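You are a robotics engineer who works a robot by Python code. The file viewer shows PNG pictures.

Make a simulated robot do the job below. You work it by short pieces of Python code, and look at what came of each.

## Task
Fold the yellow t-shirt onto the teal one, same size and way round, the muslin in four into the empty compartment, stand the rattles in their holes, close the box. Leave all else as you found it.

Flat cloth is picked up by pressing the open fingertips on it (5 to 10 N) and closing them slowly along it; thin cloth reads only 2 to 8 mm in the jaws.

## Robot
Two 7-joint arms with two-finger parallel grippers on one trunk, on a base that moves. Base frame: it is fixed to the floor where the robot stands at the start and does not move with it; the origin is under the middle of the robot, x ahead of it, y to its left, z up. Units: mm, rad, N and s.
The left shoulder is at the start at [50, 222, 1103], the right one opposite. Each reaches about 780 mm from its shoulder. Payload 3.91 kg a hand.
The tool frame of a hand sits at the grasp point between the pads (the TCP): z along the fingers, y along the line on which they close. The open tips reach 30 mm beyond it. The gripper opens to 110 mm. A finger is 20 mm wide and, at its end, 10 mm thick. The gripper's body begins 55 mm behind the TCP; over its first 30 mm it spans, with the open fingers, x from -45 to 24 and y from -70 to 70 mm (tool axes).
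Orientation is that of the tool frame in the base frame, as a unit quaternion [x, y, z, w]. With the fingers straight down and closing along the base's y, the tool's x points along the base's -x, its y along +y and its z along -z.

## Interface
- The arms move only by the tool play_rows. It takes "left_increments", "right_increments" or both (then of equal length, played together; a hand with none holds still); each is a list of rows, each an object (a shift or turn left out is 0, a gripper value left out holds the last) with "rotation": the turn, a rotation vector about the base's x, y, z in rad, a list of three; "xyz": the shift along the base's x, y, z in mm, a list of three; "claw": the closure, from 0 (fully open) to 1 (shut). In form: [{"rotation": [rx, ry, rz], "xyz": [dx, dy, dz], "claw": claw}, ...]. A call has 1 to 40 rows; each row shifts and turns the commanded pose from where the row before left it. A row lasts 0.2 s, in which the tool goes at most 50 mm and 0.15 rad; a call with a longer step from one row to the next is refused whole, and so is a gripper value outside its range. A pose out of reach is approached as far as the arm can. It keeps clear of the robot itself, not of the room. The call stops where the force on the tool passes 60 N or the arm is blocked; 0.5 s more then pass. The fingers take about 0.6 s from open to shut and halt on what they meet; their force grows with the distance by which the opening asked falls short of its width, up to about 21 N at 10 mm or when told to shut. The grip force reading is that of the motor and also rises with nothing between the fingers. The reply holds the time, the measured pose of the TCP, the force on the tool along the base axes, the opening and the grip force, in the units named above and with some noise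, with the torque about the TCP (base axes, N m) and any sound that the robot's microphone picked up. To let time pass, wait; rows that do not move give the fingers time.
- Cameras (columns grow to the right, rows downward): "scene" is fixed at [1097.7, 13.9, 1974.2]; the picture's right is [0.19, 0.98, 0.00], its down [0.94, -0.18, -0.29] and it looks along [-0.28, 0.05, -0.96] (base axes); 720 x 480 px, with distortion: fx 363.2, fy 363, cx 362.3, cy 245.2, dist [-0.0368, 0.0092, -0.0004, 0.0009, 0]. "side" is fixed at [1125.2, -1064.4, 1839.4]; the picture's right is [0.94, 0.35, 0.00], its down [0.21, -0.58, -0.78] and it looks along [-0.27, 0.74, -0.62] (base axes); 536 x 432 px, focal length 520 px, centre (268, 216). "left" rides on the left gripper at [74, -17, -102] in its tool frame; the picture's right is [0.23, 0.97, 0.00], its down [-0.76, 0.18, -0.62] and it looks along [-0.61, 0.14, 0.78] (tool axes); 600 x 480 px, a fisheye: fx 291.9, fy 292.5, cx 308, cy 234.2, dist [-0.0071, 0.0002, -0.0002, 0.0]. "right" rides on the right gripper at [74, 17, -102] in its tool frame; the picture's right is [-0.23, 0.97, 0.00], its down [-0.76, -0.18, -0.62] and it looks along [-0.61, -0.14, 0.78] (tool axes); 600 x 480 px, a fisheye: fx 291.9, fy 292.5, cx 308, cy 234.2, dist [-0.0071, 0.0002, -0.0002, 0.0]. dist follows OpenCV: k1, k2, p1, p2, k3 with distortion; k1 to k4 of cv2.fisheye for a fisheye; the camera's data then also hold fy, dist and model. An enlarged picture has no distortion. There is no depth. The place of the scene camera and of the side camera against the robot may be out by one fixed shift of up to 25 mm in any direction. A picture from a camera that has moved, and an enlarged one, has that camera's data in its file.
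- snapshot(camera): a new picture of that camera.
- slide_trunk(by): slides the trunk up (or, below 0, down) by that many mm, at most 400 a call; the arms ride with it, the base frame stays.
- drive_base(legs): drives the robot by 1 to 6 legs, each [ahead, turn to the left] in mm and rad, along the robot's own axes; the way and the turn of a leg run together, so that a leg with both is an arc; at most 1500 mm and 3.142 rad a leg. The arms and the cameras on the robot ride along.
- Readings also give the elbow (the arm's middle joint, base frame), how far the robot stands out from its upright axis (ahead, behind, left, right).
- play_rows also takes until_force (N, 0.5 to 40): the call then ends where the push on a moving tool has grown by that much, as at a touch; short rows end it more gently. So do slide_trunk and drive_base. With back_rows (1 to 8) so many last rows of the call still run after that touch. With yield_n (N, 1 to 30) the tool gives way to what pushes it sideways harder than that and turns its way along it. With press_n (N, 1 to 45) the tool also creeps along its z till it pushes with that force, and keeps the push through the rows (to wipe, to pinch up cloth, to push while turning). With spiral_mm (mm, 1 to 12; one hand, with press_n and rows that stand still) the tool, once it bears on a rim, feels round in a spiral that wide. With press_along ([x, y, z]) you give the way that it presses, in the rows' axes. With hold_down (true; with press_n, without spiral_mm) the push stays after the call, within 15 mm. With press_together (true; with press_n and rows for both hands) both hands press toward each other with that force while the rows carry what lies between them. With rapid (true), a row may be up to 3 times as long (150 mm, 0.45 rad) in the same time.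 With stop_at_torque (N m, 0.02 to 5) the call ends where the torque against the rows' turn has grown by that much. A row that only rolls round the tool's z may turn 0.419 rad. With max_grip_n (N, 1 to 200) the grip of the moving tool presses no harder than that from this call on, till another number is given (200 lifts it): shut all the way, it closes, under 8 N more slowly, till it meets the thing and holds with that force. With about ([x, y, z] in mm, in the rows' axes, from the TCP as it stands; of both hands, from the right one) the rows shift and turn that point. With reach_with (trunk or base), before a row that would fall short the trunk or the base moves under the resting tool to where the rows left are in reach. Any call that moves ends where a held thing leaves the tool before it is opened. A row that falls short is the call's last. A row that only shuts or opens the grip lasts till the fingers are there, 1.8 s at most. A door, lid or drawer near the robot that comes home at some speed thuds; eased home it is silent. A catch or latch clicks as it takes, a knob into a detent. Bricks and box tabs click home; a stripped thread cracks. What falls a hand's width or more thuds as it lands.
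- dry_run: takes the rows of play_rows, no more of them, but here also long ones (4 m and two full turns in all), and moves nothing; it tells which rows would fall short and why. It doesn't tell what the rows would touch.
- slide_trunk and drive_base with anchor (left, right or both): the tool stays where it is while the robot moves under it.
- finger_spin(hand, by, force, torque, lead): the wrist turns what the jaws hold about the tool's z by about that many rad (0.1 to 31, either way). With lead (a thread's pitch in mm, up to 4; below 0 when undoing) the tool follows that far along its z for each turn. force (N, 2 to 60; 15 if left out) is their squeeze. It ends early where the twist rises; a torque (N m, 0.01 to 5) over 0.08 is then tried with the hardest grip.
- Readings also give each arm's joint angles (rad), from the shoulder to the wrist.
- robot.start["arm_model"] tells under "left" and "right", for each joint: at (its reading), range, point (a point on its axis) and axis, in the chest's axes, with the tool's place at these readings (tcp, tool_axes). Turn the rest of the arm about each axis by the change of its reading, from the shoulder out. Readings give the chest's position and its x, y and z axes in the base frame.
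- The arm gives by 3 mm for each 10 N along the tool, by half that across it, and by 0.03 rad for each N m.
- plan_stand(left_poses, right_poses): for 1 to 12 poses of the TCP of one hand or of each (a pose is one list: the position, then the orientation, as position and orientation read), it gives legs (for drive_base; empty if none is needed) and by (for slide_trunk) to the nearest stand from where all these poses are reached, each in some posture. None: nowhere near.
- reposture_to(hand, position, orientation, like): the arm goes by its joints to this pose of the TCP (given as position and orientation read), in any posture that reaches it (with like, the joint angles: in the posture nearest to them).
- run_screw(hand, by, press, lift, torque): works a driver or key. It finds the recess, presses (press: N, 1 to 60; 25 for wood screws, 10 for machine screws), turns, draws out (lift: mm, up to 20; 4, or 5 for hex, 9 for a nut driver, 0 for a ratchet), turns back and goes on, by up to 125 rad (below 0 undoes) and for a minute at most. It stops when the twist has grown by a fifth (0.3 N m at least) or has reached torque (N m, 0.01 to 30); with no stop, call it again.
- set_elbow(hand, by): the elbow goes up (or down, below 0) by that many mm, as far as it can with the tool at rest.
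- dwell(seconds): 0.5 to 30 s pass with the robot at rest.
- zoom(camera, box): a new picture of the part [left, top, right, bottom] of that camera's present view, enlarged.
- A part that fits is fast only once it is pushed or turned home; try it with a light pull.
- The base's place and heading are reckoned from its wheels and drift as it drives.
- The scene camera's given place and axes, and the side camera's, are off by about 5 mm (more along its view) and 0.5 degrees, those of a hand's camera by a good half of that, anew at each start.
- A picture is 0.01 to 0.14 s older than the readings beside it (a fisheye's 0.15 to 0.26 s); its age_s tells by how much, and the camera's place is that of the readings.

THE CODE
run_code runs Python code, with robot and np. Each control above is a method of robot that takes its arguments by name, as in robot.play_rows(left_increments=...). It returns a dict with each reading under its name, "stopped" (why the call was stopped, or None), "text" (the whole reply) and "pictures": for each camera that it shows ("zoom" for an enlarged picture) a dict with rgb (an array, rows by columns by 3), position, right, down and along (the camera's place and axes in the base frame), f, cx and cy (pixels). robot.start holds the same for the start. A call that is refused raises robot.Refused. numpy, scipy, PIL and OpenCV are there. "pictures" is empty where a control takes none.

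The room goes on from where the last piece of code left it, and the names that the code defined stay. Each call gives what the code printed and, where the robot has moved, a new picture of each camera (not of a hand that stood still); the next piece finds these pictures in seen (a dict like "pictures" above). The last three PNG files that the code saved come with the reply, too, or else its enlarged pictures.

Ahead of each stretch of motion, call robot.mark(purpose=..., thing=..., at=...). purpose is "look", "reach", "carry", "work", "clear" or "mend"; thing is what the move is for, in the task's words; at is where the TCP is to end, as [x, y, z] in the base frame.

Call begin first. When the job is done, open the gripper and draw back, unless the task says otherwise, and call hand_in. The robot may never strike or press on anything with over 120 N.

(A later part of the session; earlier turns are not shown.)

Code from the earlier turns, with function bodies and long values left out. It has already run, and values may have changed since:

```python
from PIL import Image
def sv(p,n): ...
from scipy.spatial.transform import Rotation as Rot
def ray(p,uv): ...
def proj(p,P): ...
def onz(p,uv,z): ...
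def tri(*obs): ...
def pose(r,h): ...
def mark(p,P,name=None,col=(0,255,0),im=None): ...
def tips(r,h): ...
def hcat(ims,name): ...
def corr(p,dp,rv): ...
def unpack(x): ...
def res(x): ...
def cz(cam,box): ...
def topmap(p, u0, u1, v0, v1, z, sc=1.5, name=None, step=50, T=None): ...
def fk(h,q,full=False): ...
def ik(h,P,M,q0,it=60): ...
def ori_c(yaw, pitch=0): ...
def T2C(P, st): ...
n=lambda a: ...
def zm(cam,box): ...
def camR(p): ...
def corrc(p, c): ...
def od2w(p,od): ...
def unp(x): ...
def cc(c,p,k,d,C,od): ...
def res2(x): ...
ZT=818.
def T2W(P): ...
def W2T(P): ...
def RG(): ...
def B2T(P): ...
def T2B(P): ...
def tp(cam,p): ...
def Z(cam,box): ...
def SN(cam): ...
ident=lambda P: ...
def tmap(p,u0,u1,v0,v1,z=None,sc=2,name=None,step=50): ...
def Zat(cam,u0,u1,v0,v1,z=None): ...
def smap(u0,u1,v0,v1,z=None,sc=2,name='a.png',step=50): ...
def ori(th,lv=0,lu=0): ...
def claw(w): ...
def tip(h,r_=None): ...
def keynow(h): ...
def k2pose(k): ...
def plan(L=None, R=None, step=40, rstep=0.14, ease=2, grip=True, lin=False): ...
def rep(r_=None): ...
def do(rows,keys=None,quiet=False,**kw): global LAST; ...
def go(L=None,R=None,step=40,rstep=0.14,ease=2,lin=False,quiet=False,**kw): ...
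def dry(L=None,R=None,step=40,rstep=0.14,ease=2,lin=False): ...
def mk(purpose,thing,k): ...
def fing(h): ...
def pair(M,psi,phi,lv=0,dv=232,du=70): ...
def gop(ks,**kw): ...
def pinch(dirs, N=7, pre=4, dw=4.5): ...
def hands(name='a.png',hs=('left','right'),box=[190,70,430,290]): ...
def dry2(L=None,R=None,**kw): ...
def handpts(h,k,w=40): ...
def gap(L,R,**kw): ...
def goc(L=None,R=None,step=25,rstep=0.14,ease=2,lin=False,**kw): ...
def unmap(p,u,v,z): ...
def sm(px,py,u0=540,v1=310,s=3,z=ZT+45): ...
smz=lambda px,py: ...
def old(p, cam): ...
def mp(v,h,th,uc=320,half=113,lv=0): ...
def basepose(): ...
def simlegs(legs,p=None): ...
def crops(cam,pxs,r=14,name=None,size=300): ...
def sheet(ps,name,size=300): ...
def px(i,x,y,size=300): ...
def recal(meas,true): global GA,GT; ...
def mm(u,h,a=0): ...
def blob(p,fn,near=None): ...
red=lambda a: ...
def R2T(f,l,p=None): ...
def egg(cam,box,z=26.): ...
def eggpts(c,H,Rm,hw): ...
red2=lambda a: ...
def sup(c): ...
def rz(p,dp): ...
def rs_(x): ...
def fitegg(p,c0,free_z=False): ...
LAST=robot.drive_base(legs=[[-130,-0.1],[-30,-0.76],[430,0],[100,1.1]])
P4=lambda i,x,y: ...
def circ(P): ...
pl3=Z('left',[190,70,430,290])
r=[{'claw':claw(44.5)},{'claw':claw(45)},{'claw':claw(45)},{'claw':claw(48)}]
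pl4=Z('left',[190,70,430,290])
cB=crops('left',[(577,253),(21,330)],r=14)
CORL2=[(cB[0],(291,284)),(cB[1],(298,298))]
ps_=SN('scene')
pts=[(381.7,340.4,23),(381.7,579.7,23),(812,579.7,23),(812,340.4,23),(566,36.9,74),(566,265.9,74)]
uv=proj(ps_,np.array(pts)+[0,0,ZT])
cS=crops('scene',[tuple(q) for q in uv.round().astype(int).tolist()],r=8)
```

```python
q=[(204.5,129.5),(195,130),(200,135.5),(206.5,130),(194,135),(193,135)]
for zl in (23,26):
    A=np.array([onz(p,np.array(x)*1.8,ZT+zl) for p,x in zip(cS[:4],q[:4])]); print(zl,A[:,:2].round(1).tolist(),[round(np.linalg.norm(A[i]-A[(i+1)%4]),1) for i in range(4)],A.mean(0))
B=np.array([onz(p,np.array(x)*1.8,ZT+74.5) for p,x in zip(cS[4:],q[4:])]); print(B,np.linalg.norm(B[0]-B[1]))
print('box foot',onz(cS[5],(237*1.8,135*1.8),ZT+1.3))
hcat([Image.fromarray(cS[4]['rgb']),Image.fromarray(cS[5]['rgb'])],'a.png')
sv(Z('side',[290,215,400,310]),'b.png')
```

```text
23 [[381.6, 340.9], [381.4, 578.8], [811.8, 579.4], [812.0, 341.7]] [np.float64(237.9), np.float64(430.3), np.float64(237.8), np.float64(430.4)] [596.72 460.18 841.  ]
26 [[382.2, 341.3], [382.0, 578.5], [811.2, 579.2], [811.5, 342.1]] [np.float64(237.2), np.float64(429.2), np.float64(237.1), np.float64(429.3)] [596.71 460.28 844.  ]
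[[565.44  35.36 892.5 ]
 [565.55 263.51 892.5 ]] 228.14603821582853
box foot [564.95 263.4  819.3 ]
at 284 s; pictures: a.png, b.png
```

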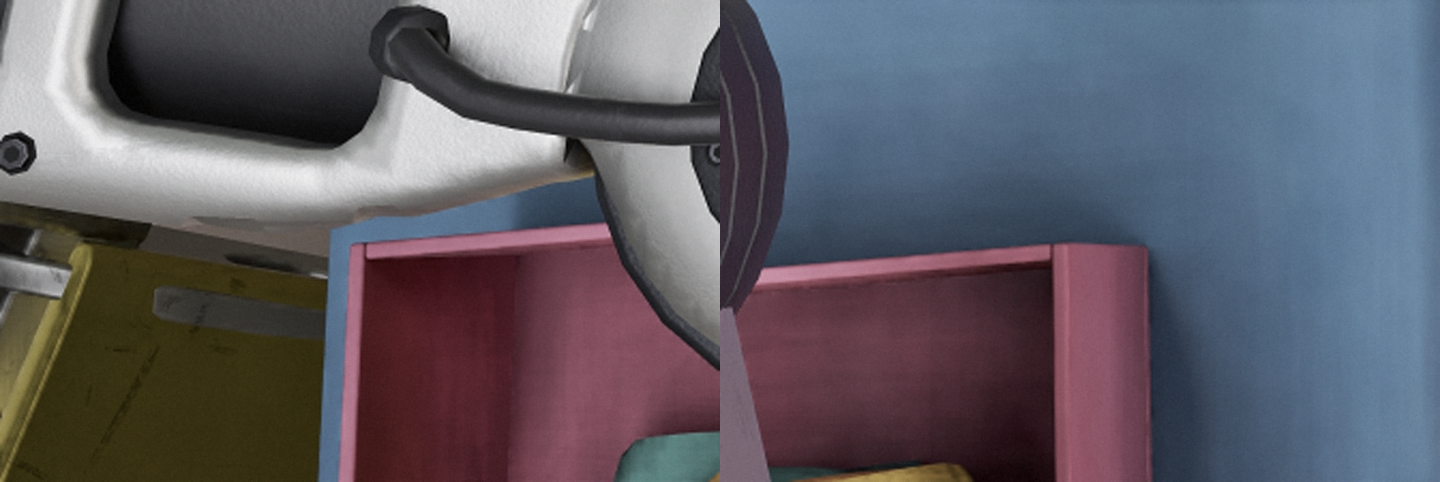

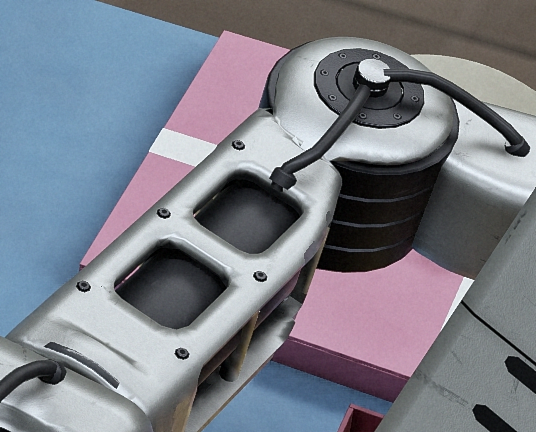

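```python
Lk=[(841.3,232.4,68,180,0,0,52),(825,250,104,174,0,0,52),(700,370,110,125,0,0,50),(612,448,92,94,0,0,48),(597,460,72,90,0,0,48)]
k=keynow('right'); Rk=[list(k[:6])+[w] for w in (75,85,100,110,110)]
dry2(Lk,Rk); print(gap(Lk,Rk))
def still(rows,n=2):
    for h in rows: rows[h]+= [{'xyz':[0,0,0]} for _ in range(n)]
    return rows
def gos(L=None,R=None,step=40,rstep=0.14,ease=2,n=2,lin=False,**kw):
    rows,keys=plan(L,R,step,rstep,ease,lin=lin); still(rows,n)
    keys={h:np.vstack([k]+[k[-1:]]*n) for h,k in keys.items()}
    return do(rows,keys,**kw)
mk('reach','lid',Lk[-1])
gos(Lk,Rk,step=42,n=1)
pk=Z('left',[190,40,430,260]); sv(pk,'a.png')
smap(540,930,0,300,ZT+40,2.6,'b.png')
```

```text
15 rows: every row is in reach
[153, 153, 169, 197, 226, 256, 287, 321, 350, 376, 403, 432, 465, 485, 490]
t 287.5 stopped None
  left [597.4 459.8  71.6  89.6  -0.   -0.1  48.6] F [-0.7 -0.5  0.2] gf 0.0 q [1.59, 0.632, -1.62, 0.923, -1.538, 1.552, -0.922]
  right [1045.1   29.5  100.6   17.9    0.5   -0.1  109.8] F [ 1.1  0.9 -0.4] gf 0.1 q [1.738, 1.196, -1.649, 2.234, -1.478, 1.587, -2.782]
  > left joints allow a turn about the tool's z of: [2.094, -3.84]
  > right joints allow a turn about the tool's z of: [5.76, -0.175]
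at 287 s; pictures: scene, right, left, side, a.png, b.png
```

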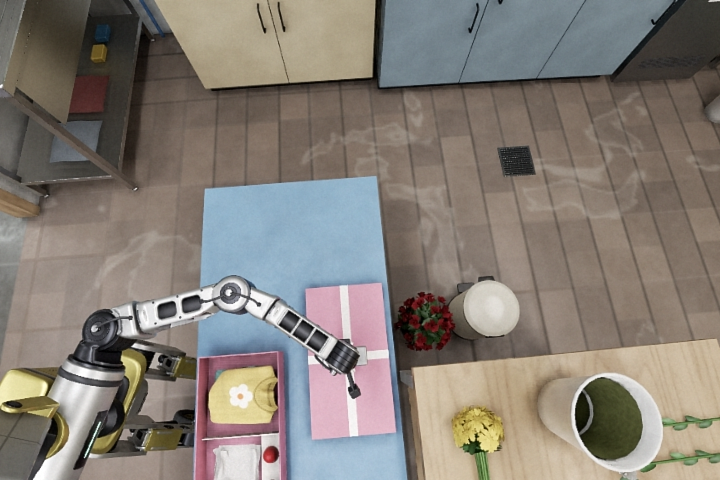

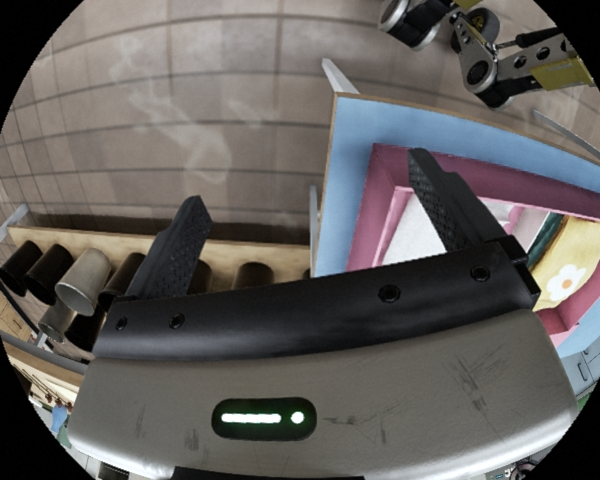

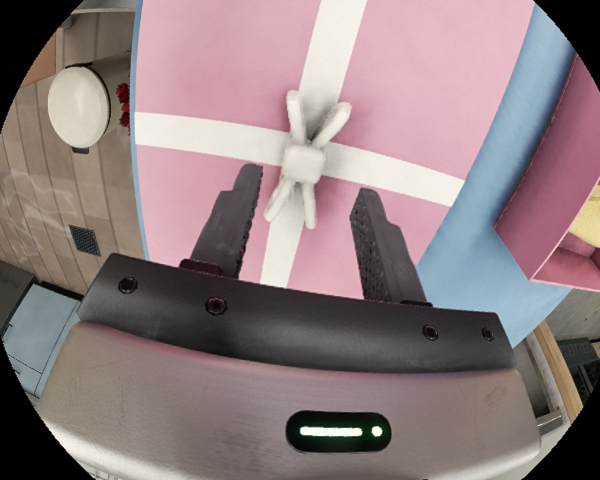

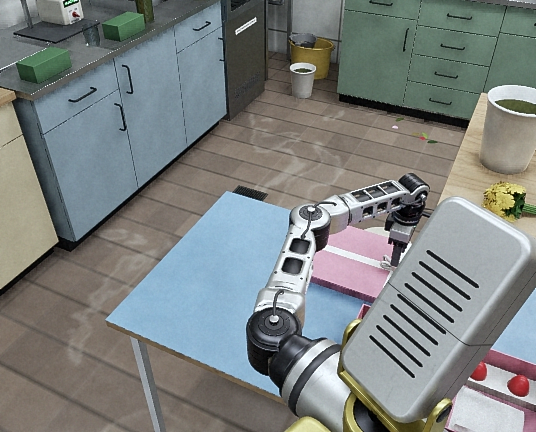

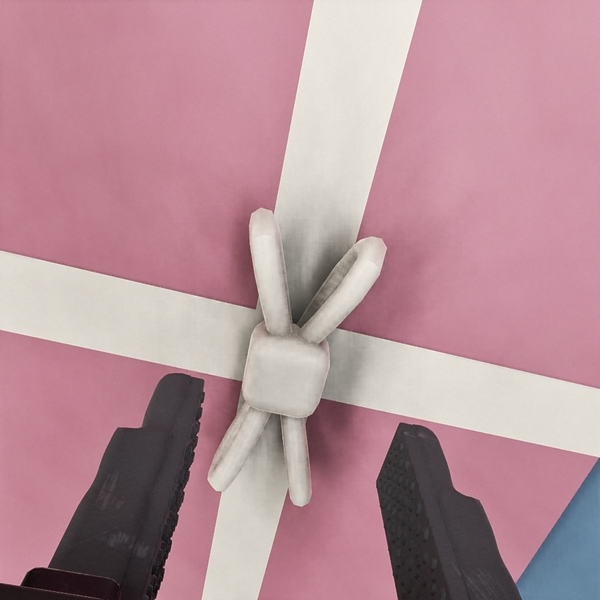

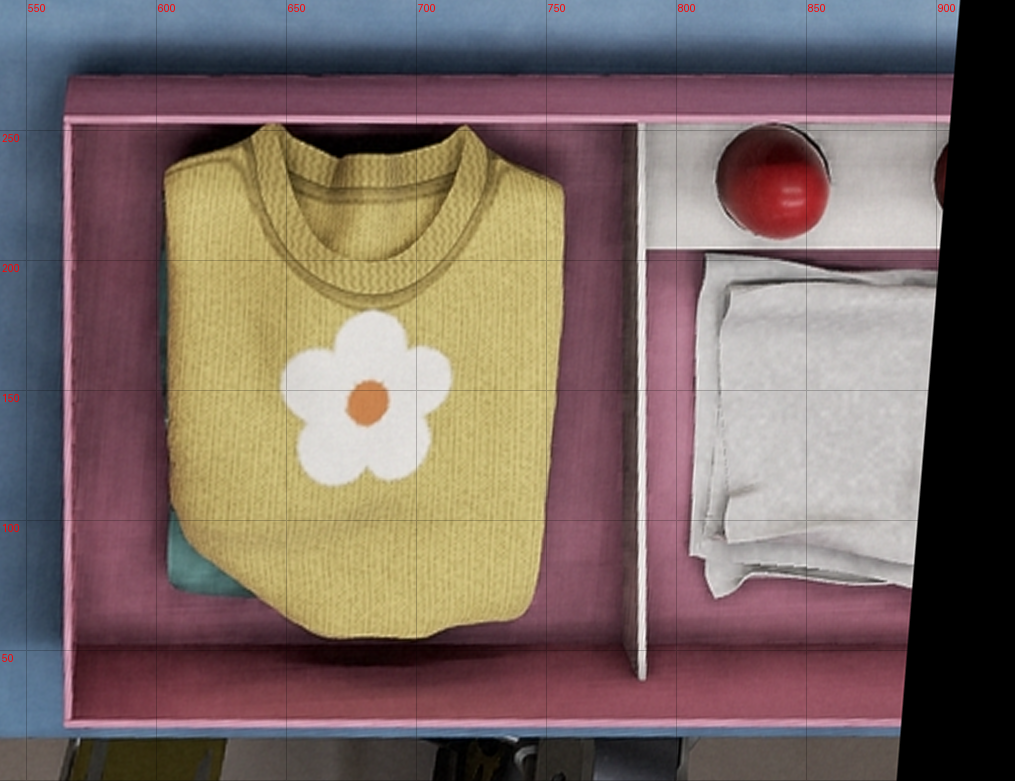

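```python
e1=crops('left',[(135,128),(458,193),(531,281),(495,228)],r=22); sheet(e1,'a.png',400)
rc=Z('right',[335,120,445,230]); sv(rc,'b.png')
pts=[(566,36.9,74.5),(566,264,74.5),(870,36.9,74.5),(890,264,74.5)]
uv=proj(ps_,np.array(pts)+[0,0,ZT]); print(uv.round())
cS2=crops('scene',[tuple(q) for q in uv.round().astype(int).tolist()],r=8); sheet(cS2,'c.png',400)
```

```text
[[199. 357.]
 [278. 351.]
 [195. 477.]
 [281. 479.]]
at 287 s; pictures: a.png, b.png, c.png
```

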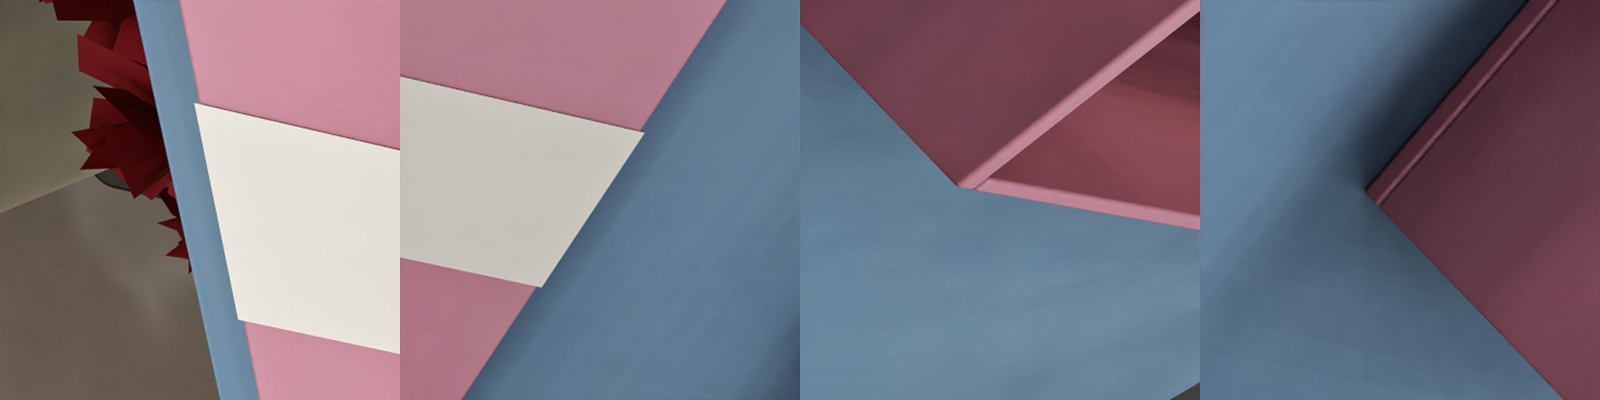

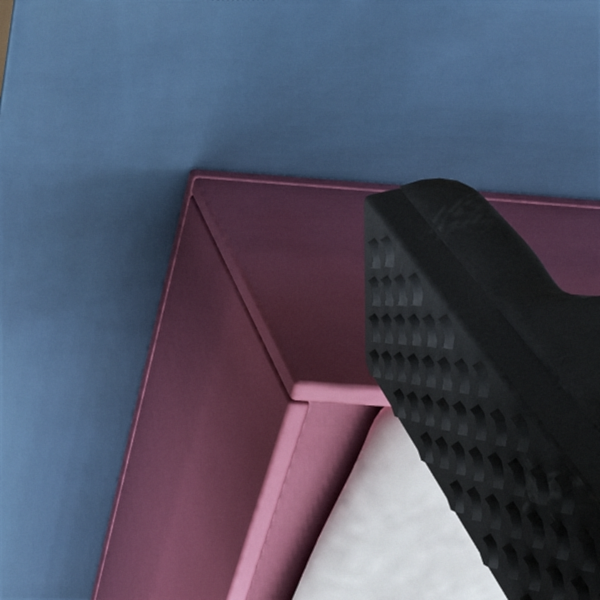

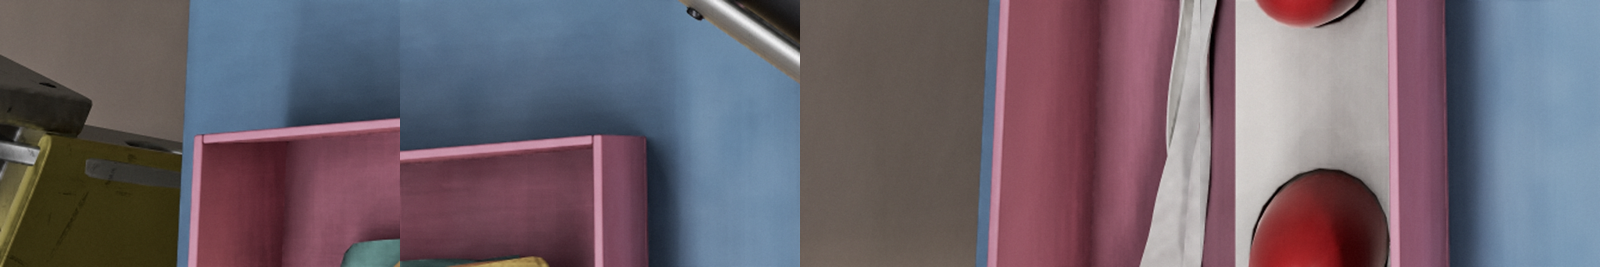

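```python
for zl in (23,24.5,26):
    A=np.array([onz(e1[0],P4(0,194,102),ZT+zl),onz(e1[0],P4(0,238,320),ZT+zl),onz(e1[1],P4(1,645,132),ZT+zl),onz(e1[1],P4(1,542,288),ZT+zl)])
    a,b=A[:2].mean(0),A[2:].mean(0); print(zl,A[:,:2].round(1).tolist(),'w',np.linalg.norm(a-b).round(1),'c',((a+b)/2).round(1),'yaw',np.degrees(np.arctan2(-(a-b)[0],(a-b)[1])).round(2))
A=[onz(pk,q,ZT+24.5) for q in[(313,0),(422,0),(203,599),(258,599)]];a=(A[0]+A[1])/2;b=(A[2]+A[3])/2;print(a,b,np.degrees(np.arctan2((a-b)[1],(a-b)[0])))
print('left: box corner',onz(e1[2],P4(2,957,186),ZT+74.5),onz(e1[3],P4(3,1366,190),ZT+1.3))
print('right: box corner',onz(rc,(293,382),ZT+74.5),onz(rc,(192,170),ZT+1.3), onz(rc,(227,599),ZT+74.5),onz(rc,(599,201),ZT+1.3))
print('scene',[onz(p,np.array(x)*1.8,ZT+74.5).round(1)[:2] for p,x in zip(cS2,[(195,135),(201.5,135),(194,133),(200,133)])])
for z in (44,48,52): print(z,onz(pk,(286,375),ZT+z).round(1))
sv(Z('side',[365,235,425,285]),'a.png')
```

```text
23 [[611.3, 583.6], [586.6, 583.7], [610.1, 339.9], [585.2, 339.8]] w 243.8 c [598.3 461.7 841. ] yaw -0.29
24.5 [[611.8, 582.7], [587.3, 582.8], [610.6, 341.1], [586.0, 341.0]] w 241.7 c [598.9 461.9 842.5] yaw -0.29
26 [[612.3, 581.8], [588.0, 581.9], [611.1, 342.2], [586.7, 342.1]] w 239.7 c [599.5 462.  844. ] yaw -0.29
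[686.55 462.15 842.5 ] [481.81 462.19 842.5 ] -0.011943478197031539
left: box corner [565.5  261.56 892.5 ] [567.18 264.09 819.3 ]
right: box corner [986.74  37.91 892.5 ] [986.52  37.04 819.3 ] [986.54  74.92 892.5 ] [912.85  37.05 819.3 ]
scene [array([565.5,  35.7]), array([565.5, 263.5]), array([863.9,  35.9]), array([882.1, 264.3])]
44 [600.9 462.5 862. ]
48 [602.7 462.9 866. ]
52 [604.5 463.3 870. ]
at 287 s; pictures: a.png
```

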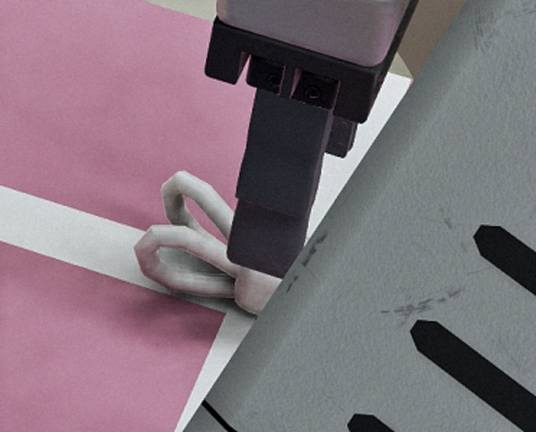

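```python
mk('reach','lid',(599.5,462,29.5,90))
gos(L=[(599.5,462,52,89.9,0,0,42),(599.5,462,29.5,89.9,0,0,36)],step=5,ease=1,n=0,until_force=6)
if not LAST['stopped']:
    do({'left_increments':[{'claw':1.0},{'claw':1.0}]},max_grip_n=18)
pg=Z('left',[190,70,430,290]); sv(pg,'a.png')
sv(Z('side',[365,235,425,285]),'b.png')
```

```text
t 289.9 stopped None
  left [599.4 462.   29.9  90.1   0.1  -0.1  37.8] F [ 0.1 -1.5  1.5] gf 0.0 q [1.517, 0.611, -1.627, 0.89, -1.553, 1.473, -0.925]
  right [1045.    29.5  100.6   17.9    0.4   -0.2  109.8] F [ 1.   0.9 -0.4] gf 0.0 q [1.738, 1.196, -1.649, 2.234, -1.478, 1.587, -2.782]
  > left joints allow a turn about the tool's z of: [1.92, -3.84]
t 290.9 stopped None
  left [599.5 461.9  29.7  90.1   0.1  -0.1  23.8] F [ 0.8 -1.8  1.5] gf 16.6 q [1.515, 0.611, -1.627, 0.89, -1.553, 1.473, -0.925]
  right [1045.    29.5  100.6   17.9    0.4   -0.2  109.8] F [ 1.   0.9 -0.4] gf 0.1 q [1.738, 1.196, -1.649, 2.234, -1.478, 1.587, -2.782]
  > left joints allow a turn about the tool's z of: [1.92, -3.84]
at 291 s; pictures: scene, left, side, a.png, b.png
```

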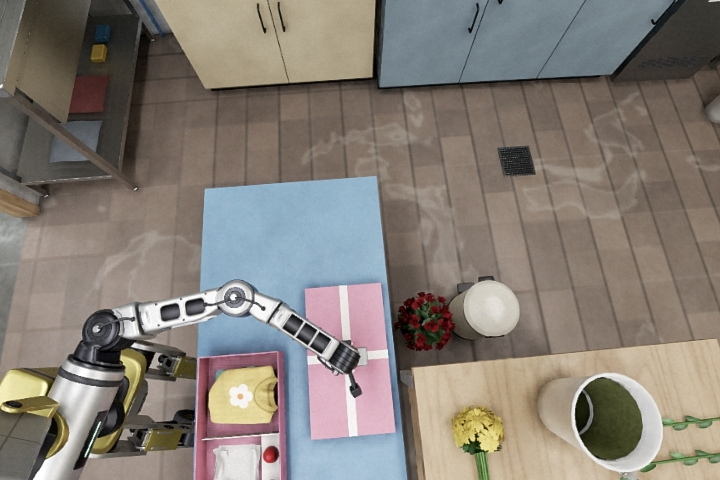

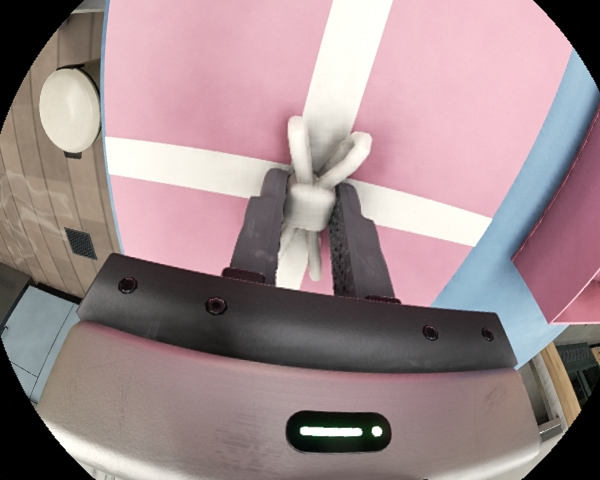

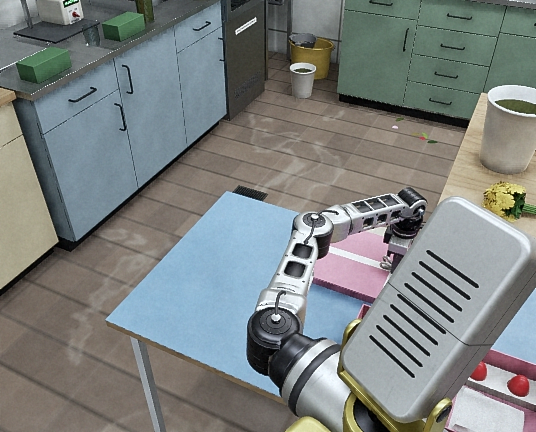

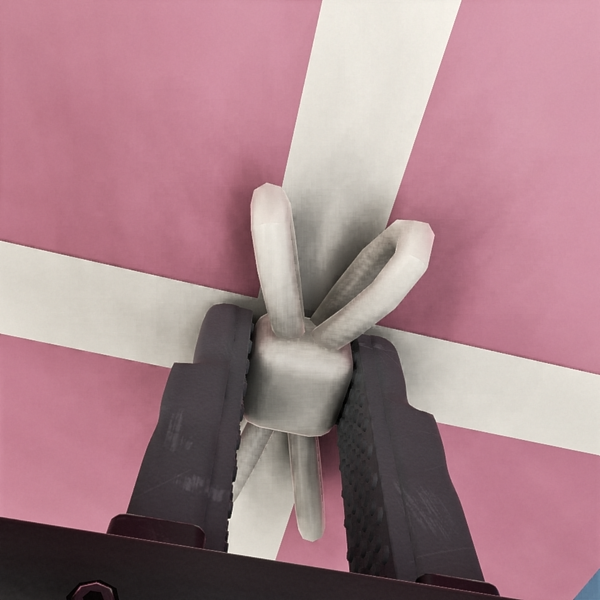

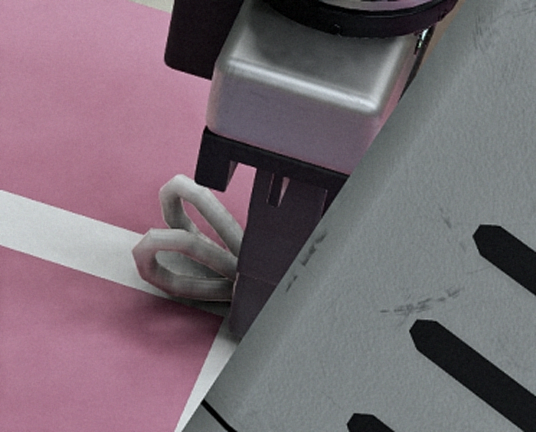

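```python
def pinkness(a):
    a=a.astype(float); return (a[...,0]-0.5*(a[...,1]+a[...,2])+0.5*(a[...,0]-a[...,2]))
def lidcorners(c,z,dim=(429.5,237.3),yaw=0,which=(0,1,2,3)):
    # sub-pixel fit of the lid's top corners in the scene camera
    out={}
    for i,(su,sv_) in enumerate([(-1,-1),(-1,1),(1,1),(1,-1)]):
        if i not in which: continue
        P=np.array([c[0]+su*dim[0]/2,c[1]+sv_*dim[1]/2,ZT+z]); q=proj(ps_,P)[0]
        out[i]=crops('scene',[(int(q[0]),int(q[1]))],r=8)[0]
    return out
LC=lidcorners((596.7,460.2),26); sheet([LC[i] for i in (0,1)],'a.png',720); sheet([LC[i] for i in (2,3)],'b.png',720)
LG=SN('left'); K0=keynow('left'); eg=crops('left',[(106,156),(483,232)],r=26); sheet(eg,'c.png',600)
```

```text
at 291 s; pictures: a.png, b.png, c.png
```

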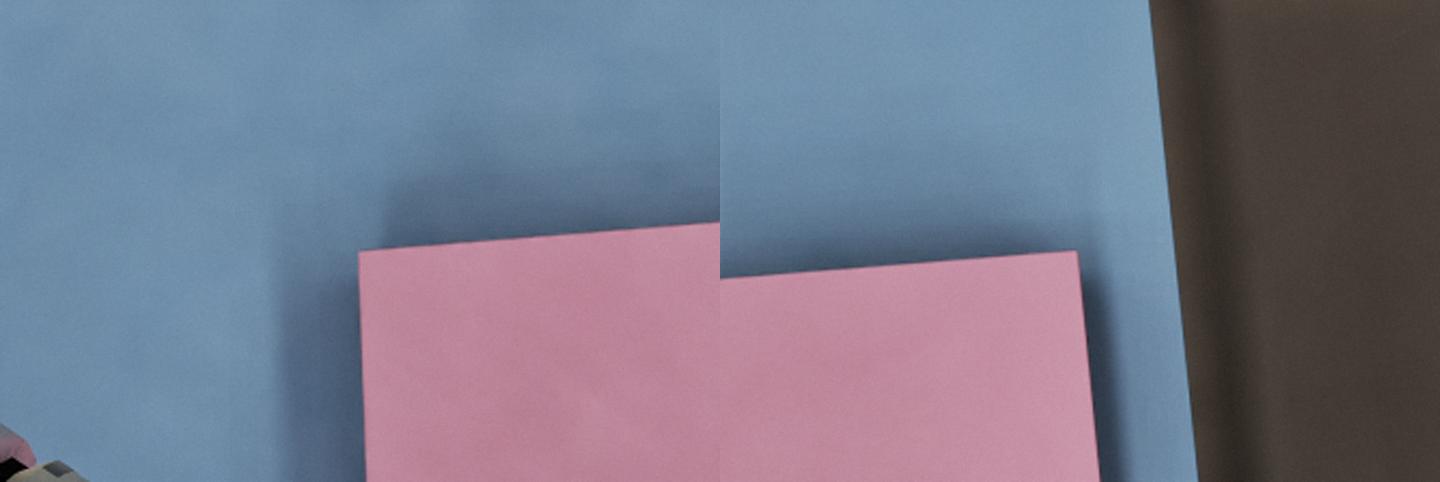

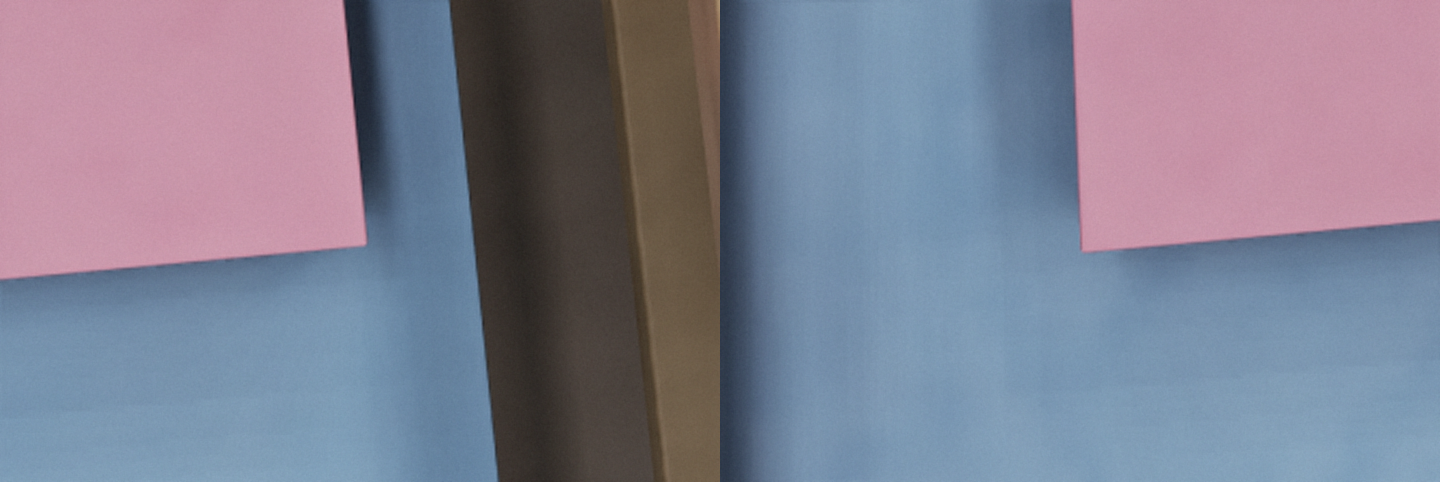

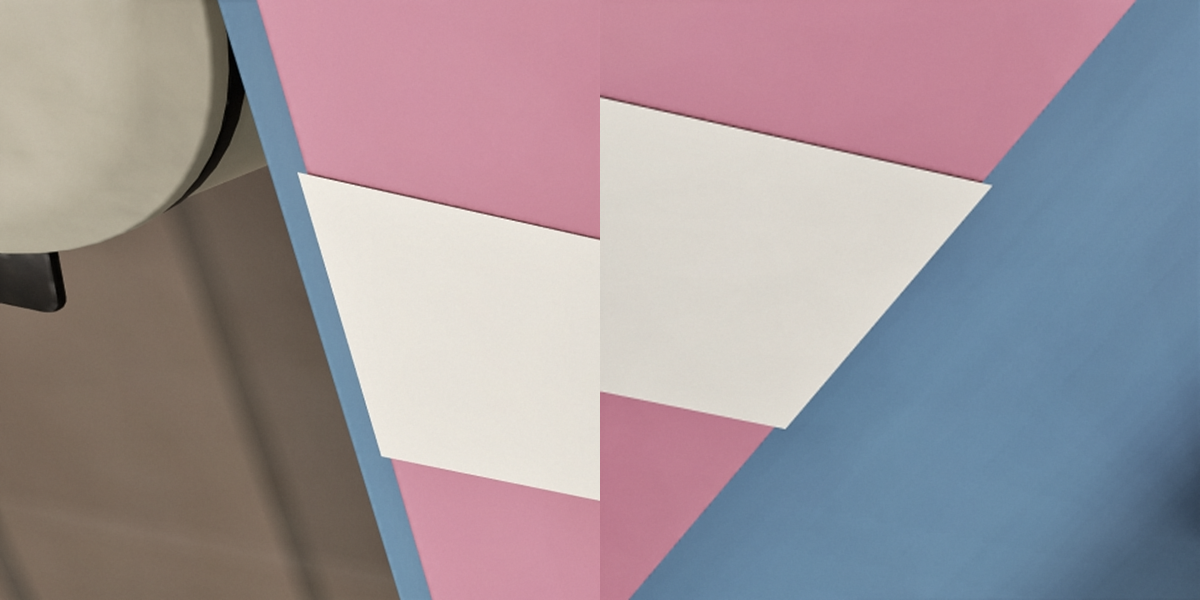

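```python
q=[(358.5,251),(358,251),(367,245),(362,252)]
A=np.array([onz(LC[i],q[i],ZT+26) for i in range(4)]); print(A[:,:2].round(1).tolist(),A.mean(0))
d=(A[2]+A[3]-A[0]-A[1])/2; print('yaw',np.degrees(np.arctan2(d[1],d[0])),np.linalg.norm(d))
for zl in (26,27.5):
    A2=np.array([onz(eg[0],(297,172),ZT+zl),onz(eg[0],(381,456),ZT+zl),onz(eg[1],(393,185),ZT+zl),onz(eg[1],(186,430),ZT+zl)])
    a,b=A2[:2].mean(0),A2[2:].mean(0); print(zl,'w',np.linalg.norm(a-b).round(1),'c',((a+b)/2).round(1),'yaw',np.degrees(np.arctan2(-(a-b)[0],(a-b)[1])).round(2))
print(K0)
```

```text
[[382.6, 339.3], [382.2, 576.9], [811.2, 577.6], [811.7, 340.3]] [596.93 458.52 844.  ]
yaw 0.11292923481679275 429.0887907386316
26 w 240.1 c [598.7 460.1 844. ] yaw -0.37
27.5 w 237.4 c [599.6 460.4 845.5] yaw -0.37
[599.45 461.87  29.7   90.13   0.11  -0.12  23.8 ]
at 291 s; pictures: none, as the robot has not moved
```

```python
mk('carry','lid',(777.5,152.3,109,90))
Lk=[(599.5,461.5,48,90.1,0,0),(606,450,95,90.1,0,0),(622,422,120,90.1,0,0)]
gos(L=Lk,step=20,n=1)
eg2=crops('left',[(106,156),(483,232)],r=26); sheet(eg2,'a.png',600)
```

```text
t 292.9 stopped None
  left [621.4 422.4 120.5  90.1   0.    0.5  23.8] F [-0.6  1.5 -1.4] gf 16.4 q [1.672, 0.689, -1.583, 1.155, -1.517, 1.644, -0.735]
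  right [1045.    29.6  100.6   17.9    0.4   -0.2  109.8] F [ 0.9  0.9 -0.4] gf 0.0 q [1.738, 1.196, -1.649, 2.234, -1.478, 1.587, -2.782]
  > left joints allow a turn about the tool's z of: [2.269, -3.665]
at 293 s; pictures: scene, left, side, a.png
```

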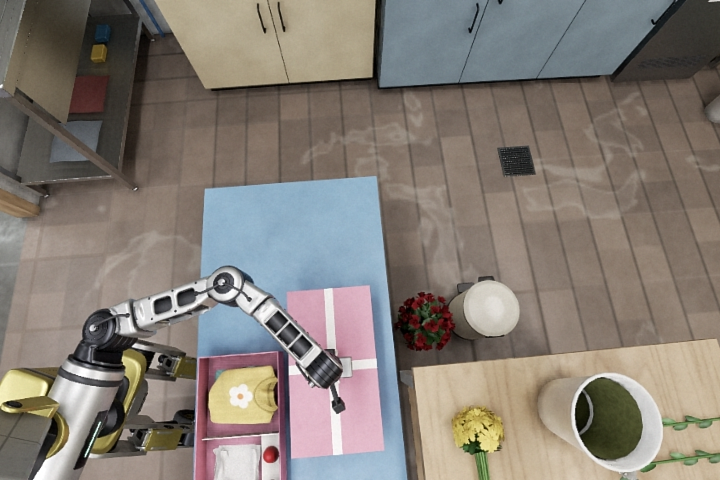

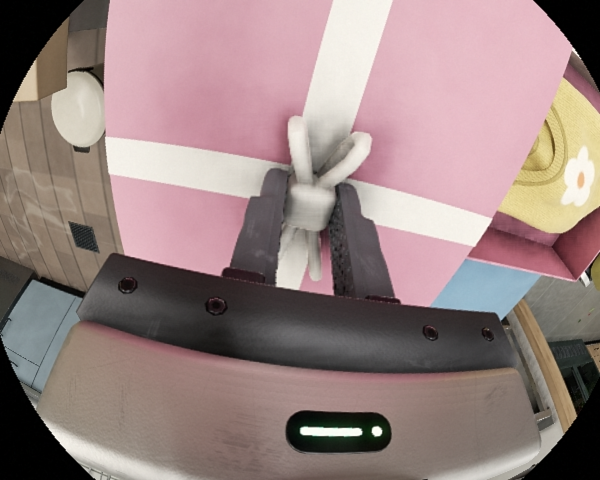

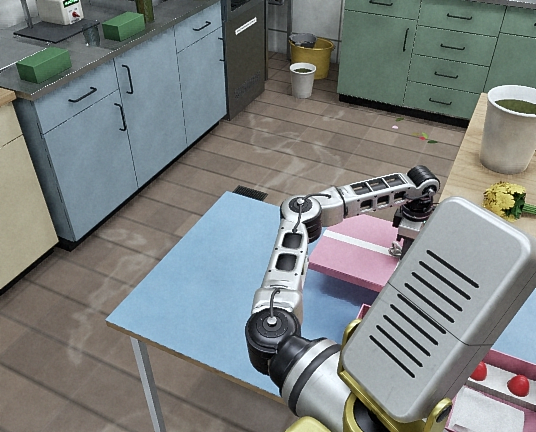

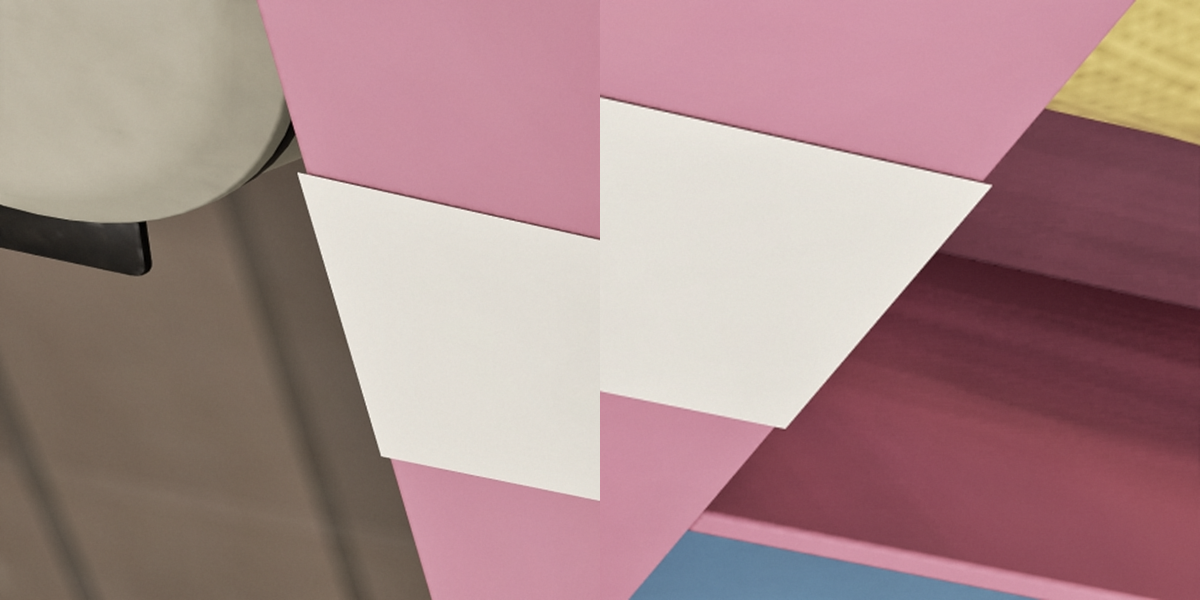

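```python
Lk=[(700,290,122,90.1,0,0),(762,182,119,90.1,0,0),(777.5,152.6,110,90.1,0,0)]
dry2(L=Lk,step=30); print(min(gap(Lk,None)))
gos(L=Lk,step=30,ease=3,n=2)
rc2=Z('right',[335,120,445,230]); sv(rc2,'a.png')
k=keynow('left'); zt=k[2]-29.7+26
LC=lidcorners((k[0]-2.5,k[1]-3.35),zt,which=(0,1)); sheet([LC[i] for i in (0,1)],'b.png',720)
smap(540,930,0,300,ZT+zt,2.6,'c.png')
```

```text
13 rows: every row is in reach
138
t 296.2 stopped None
  left [777.6 151.8 109.7  90.1  -0.4  -0.1  23.8] F [-0.9  1.1  0. ] gf 17.0 q [1.695, 0.426, -1.581, 1.948, -1.445, 1.567, 0.318]
  right [1045.    29.5  100.6   17.9    0.4   -0.2  109.8] F [ 0.9  1.  -0.3] gf 0.1 q [1.733, 1.196, -1.651, 2.234, -1.484, 1.583, -2.782]
  > left joints allow a turn about the tool's z of: [3.316, -3.316]
at 296 s; pictures: scene, left, side, a.png, b.png, c.png
```

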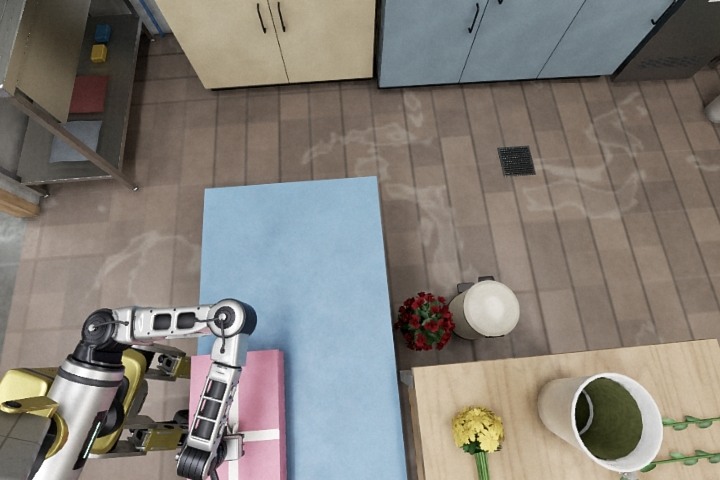

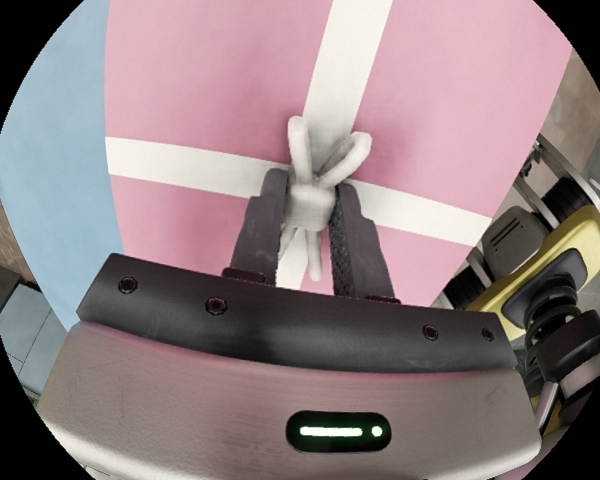

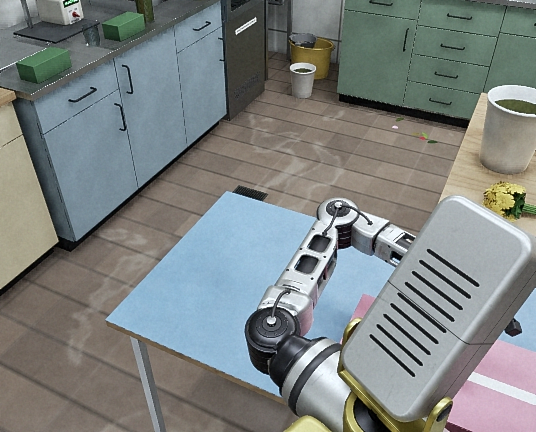

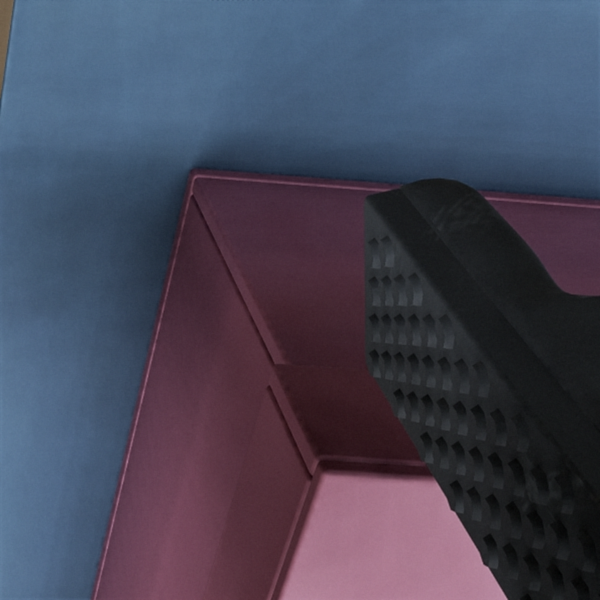

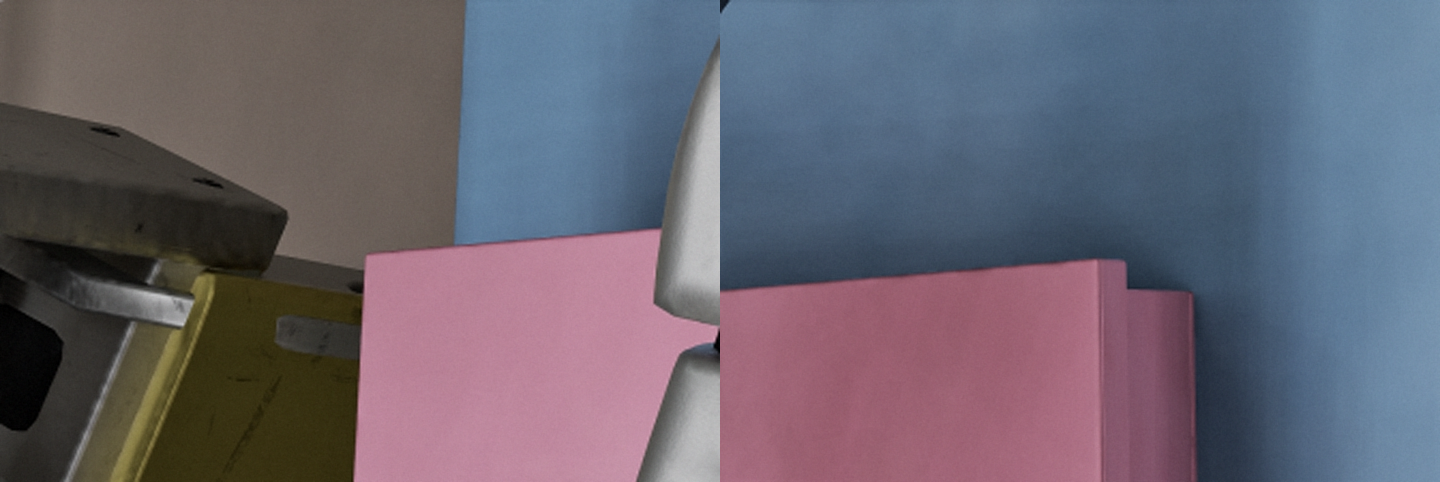

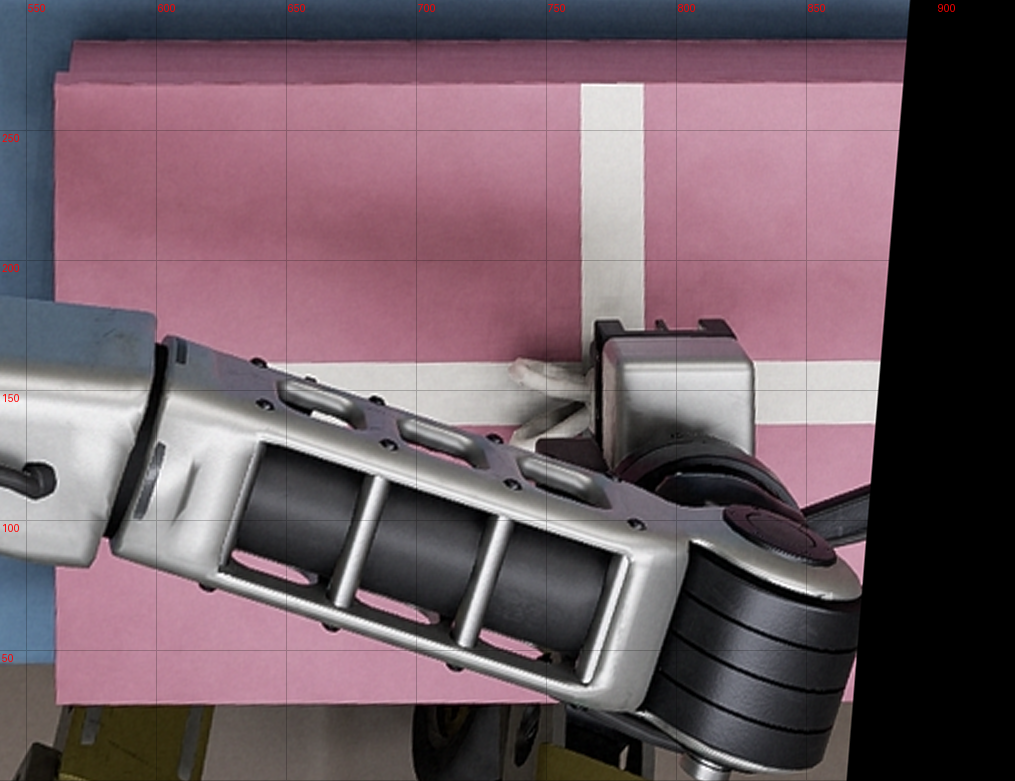

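```python
def lidpt(du,dv,dz=0):
    # lid point (from its top centre) by the left hand's pose, scene frame
    k=keynow('left'); Rr=ori(*k[3:6])*ori(*K0[3:6]).inv()
    P0=np.array([596.93,458.52,26.])+Rot.from_euler('z',0.11,degrees=True).apply([du,dv,dz])-K0[:3]
    return k[:3]+Rr.apply(P0)
hu,hv=214.55,118.7
pr=[lidpt(-hu,-hv),lidpt(-hu,hv),lidpt(hu,hv),lidpt(hu,-hv)]; print(np.round(pr,1))
print('scene',onz(LC[0],(365.5,255),ZT+pr[0][2]).round(1),onz(LC[1],(378,260),ZT+pr[1][2]).round(1),'skirt foot',onz(LC[1],(406,261),ZT+pr[1][2]-23).round(1),'box foot',onz(LC[1],(474,292),ZT+1.3).round(1))
for dz in (0,-1.5,1.5): print('right top',onz(rc2,(322,472),ZT+pr[3][2]+dz).round(1),onz(rc2,(280,599),ZT+pr[3][2]+dz).round(1),'bottom',onz(rc2,(272,364),ZT+pr[3][2]-24+dz).round(1))
pz=Z('right',[370,170,420,220]); g_=np.clip((pz['rgb'].astype(float)/140)**0.9*255,0,255).astype(np.uint8); Image.fromarray(g_).save('a.png')
sv(Z('right',[420,150,600,290]),'b.png')
print('rim corner px',proj(pz,[[986.6,37.5,ZT+74.5]]))
```

```text
[[560.7  29.3 106.9]
 [560.3 266.7 105. ]
 [989.4 267.6 105.2]
 [989.8  30.2 107.1]]
scene [561.8  30.  924.9] [561.1 267.5 923. ] skirt foot [561.  267.6 900. ] box foot [565.6 263.8 819.3]
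right top [993.5  31.5 925.1] [993.3  49.6 925.1] bottom [993.5  31.2 901.1]
right top [992.8  32.4 923.6] [992.6  50.7 923.6] bottom [992.9  31.9 899.6]
right top [994.2  30.6 926.6] [994.   48.4 926.6] bottom [994.   30.4 902.6]
rim corner px [[297.84 231.42]]
at 296 s; pictures: a.png, b.png
```

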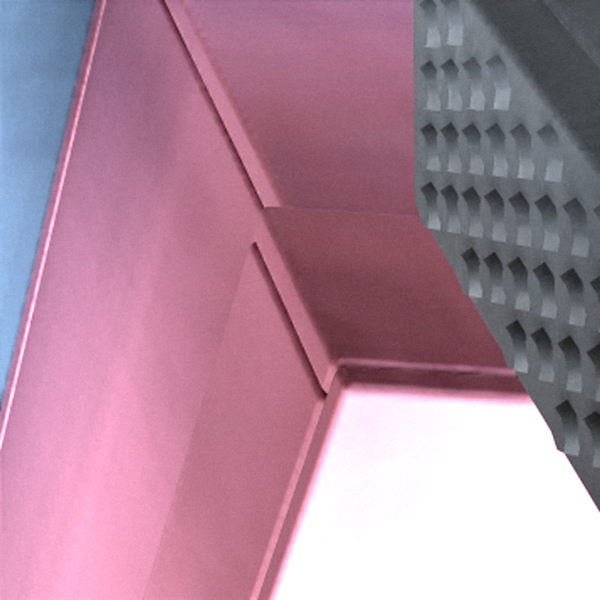

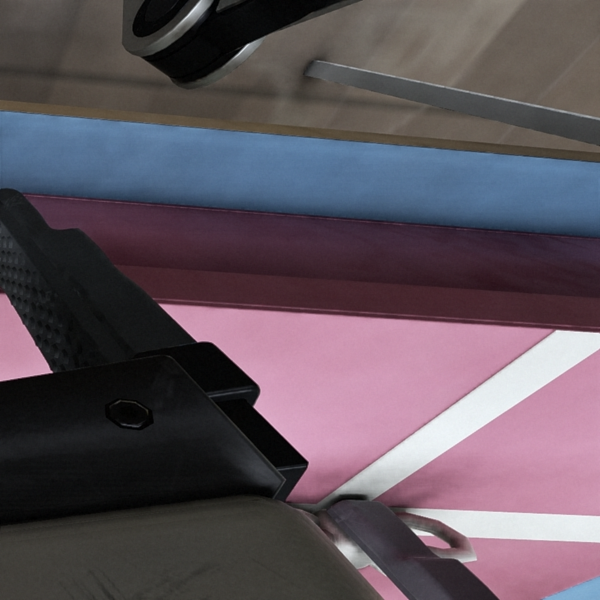

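```python
mk('carry','lid',(777.2,152.4,81,90))
go(L=[(777.2,152.4,105,90.05,0.1,-0.1),(777.2,152.4,77,90.05,0.1,-0.1)],step=3,ease=1,lin=True,until_force=6)
rc3=Z('right',[335,120,445,230]); sv(rc3,'a.png')
```

```text
t 299.2 stopped stopped in row 12 (left hand): the force on the tool changed by as much as was asked; the commanded pose now lies on the row's line, as far along as the tool got
  left [777.4 152.3  82.3  90.1   0.1  -0.1  23.8] F [-0.9 -0.7  1.2] gf 17.0 q [1.646, 0.426, -1.623, 1.96, -1.517, 1.529, 0.328]
  right [1045.    29.4  100.6   17.9    0.4   -0.2  109.8] F [ 1.   1.2 -0.1] gf 0.1 q [1.733, 1.196, -1.651, 2.234, -1.482, 1.583, -2.782]
  > left joints allow a turn about the tool's z of: [3.316, -2.618]
  > stopped in row 12 (left hand): the force on the tool changed by as much as was asked; the commanded pose now lies on the row's line, as far along as the tool got
at 299 s; pictures: scene, left, side, a.png
```

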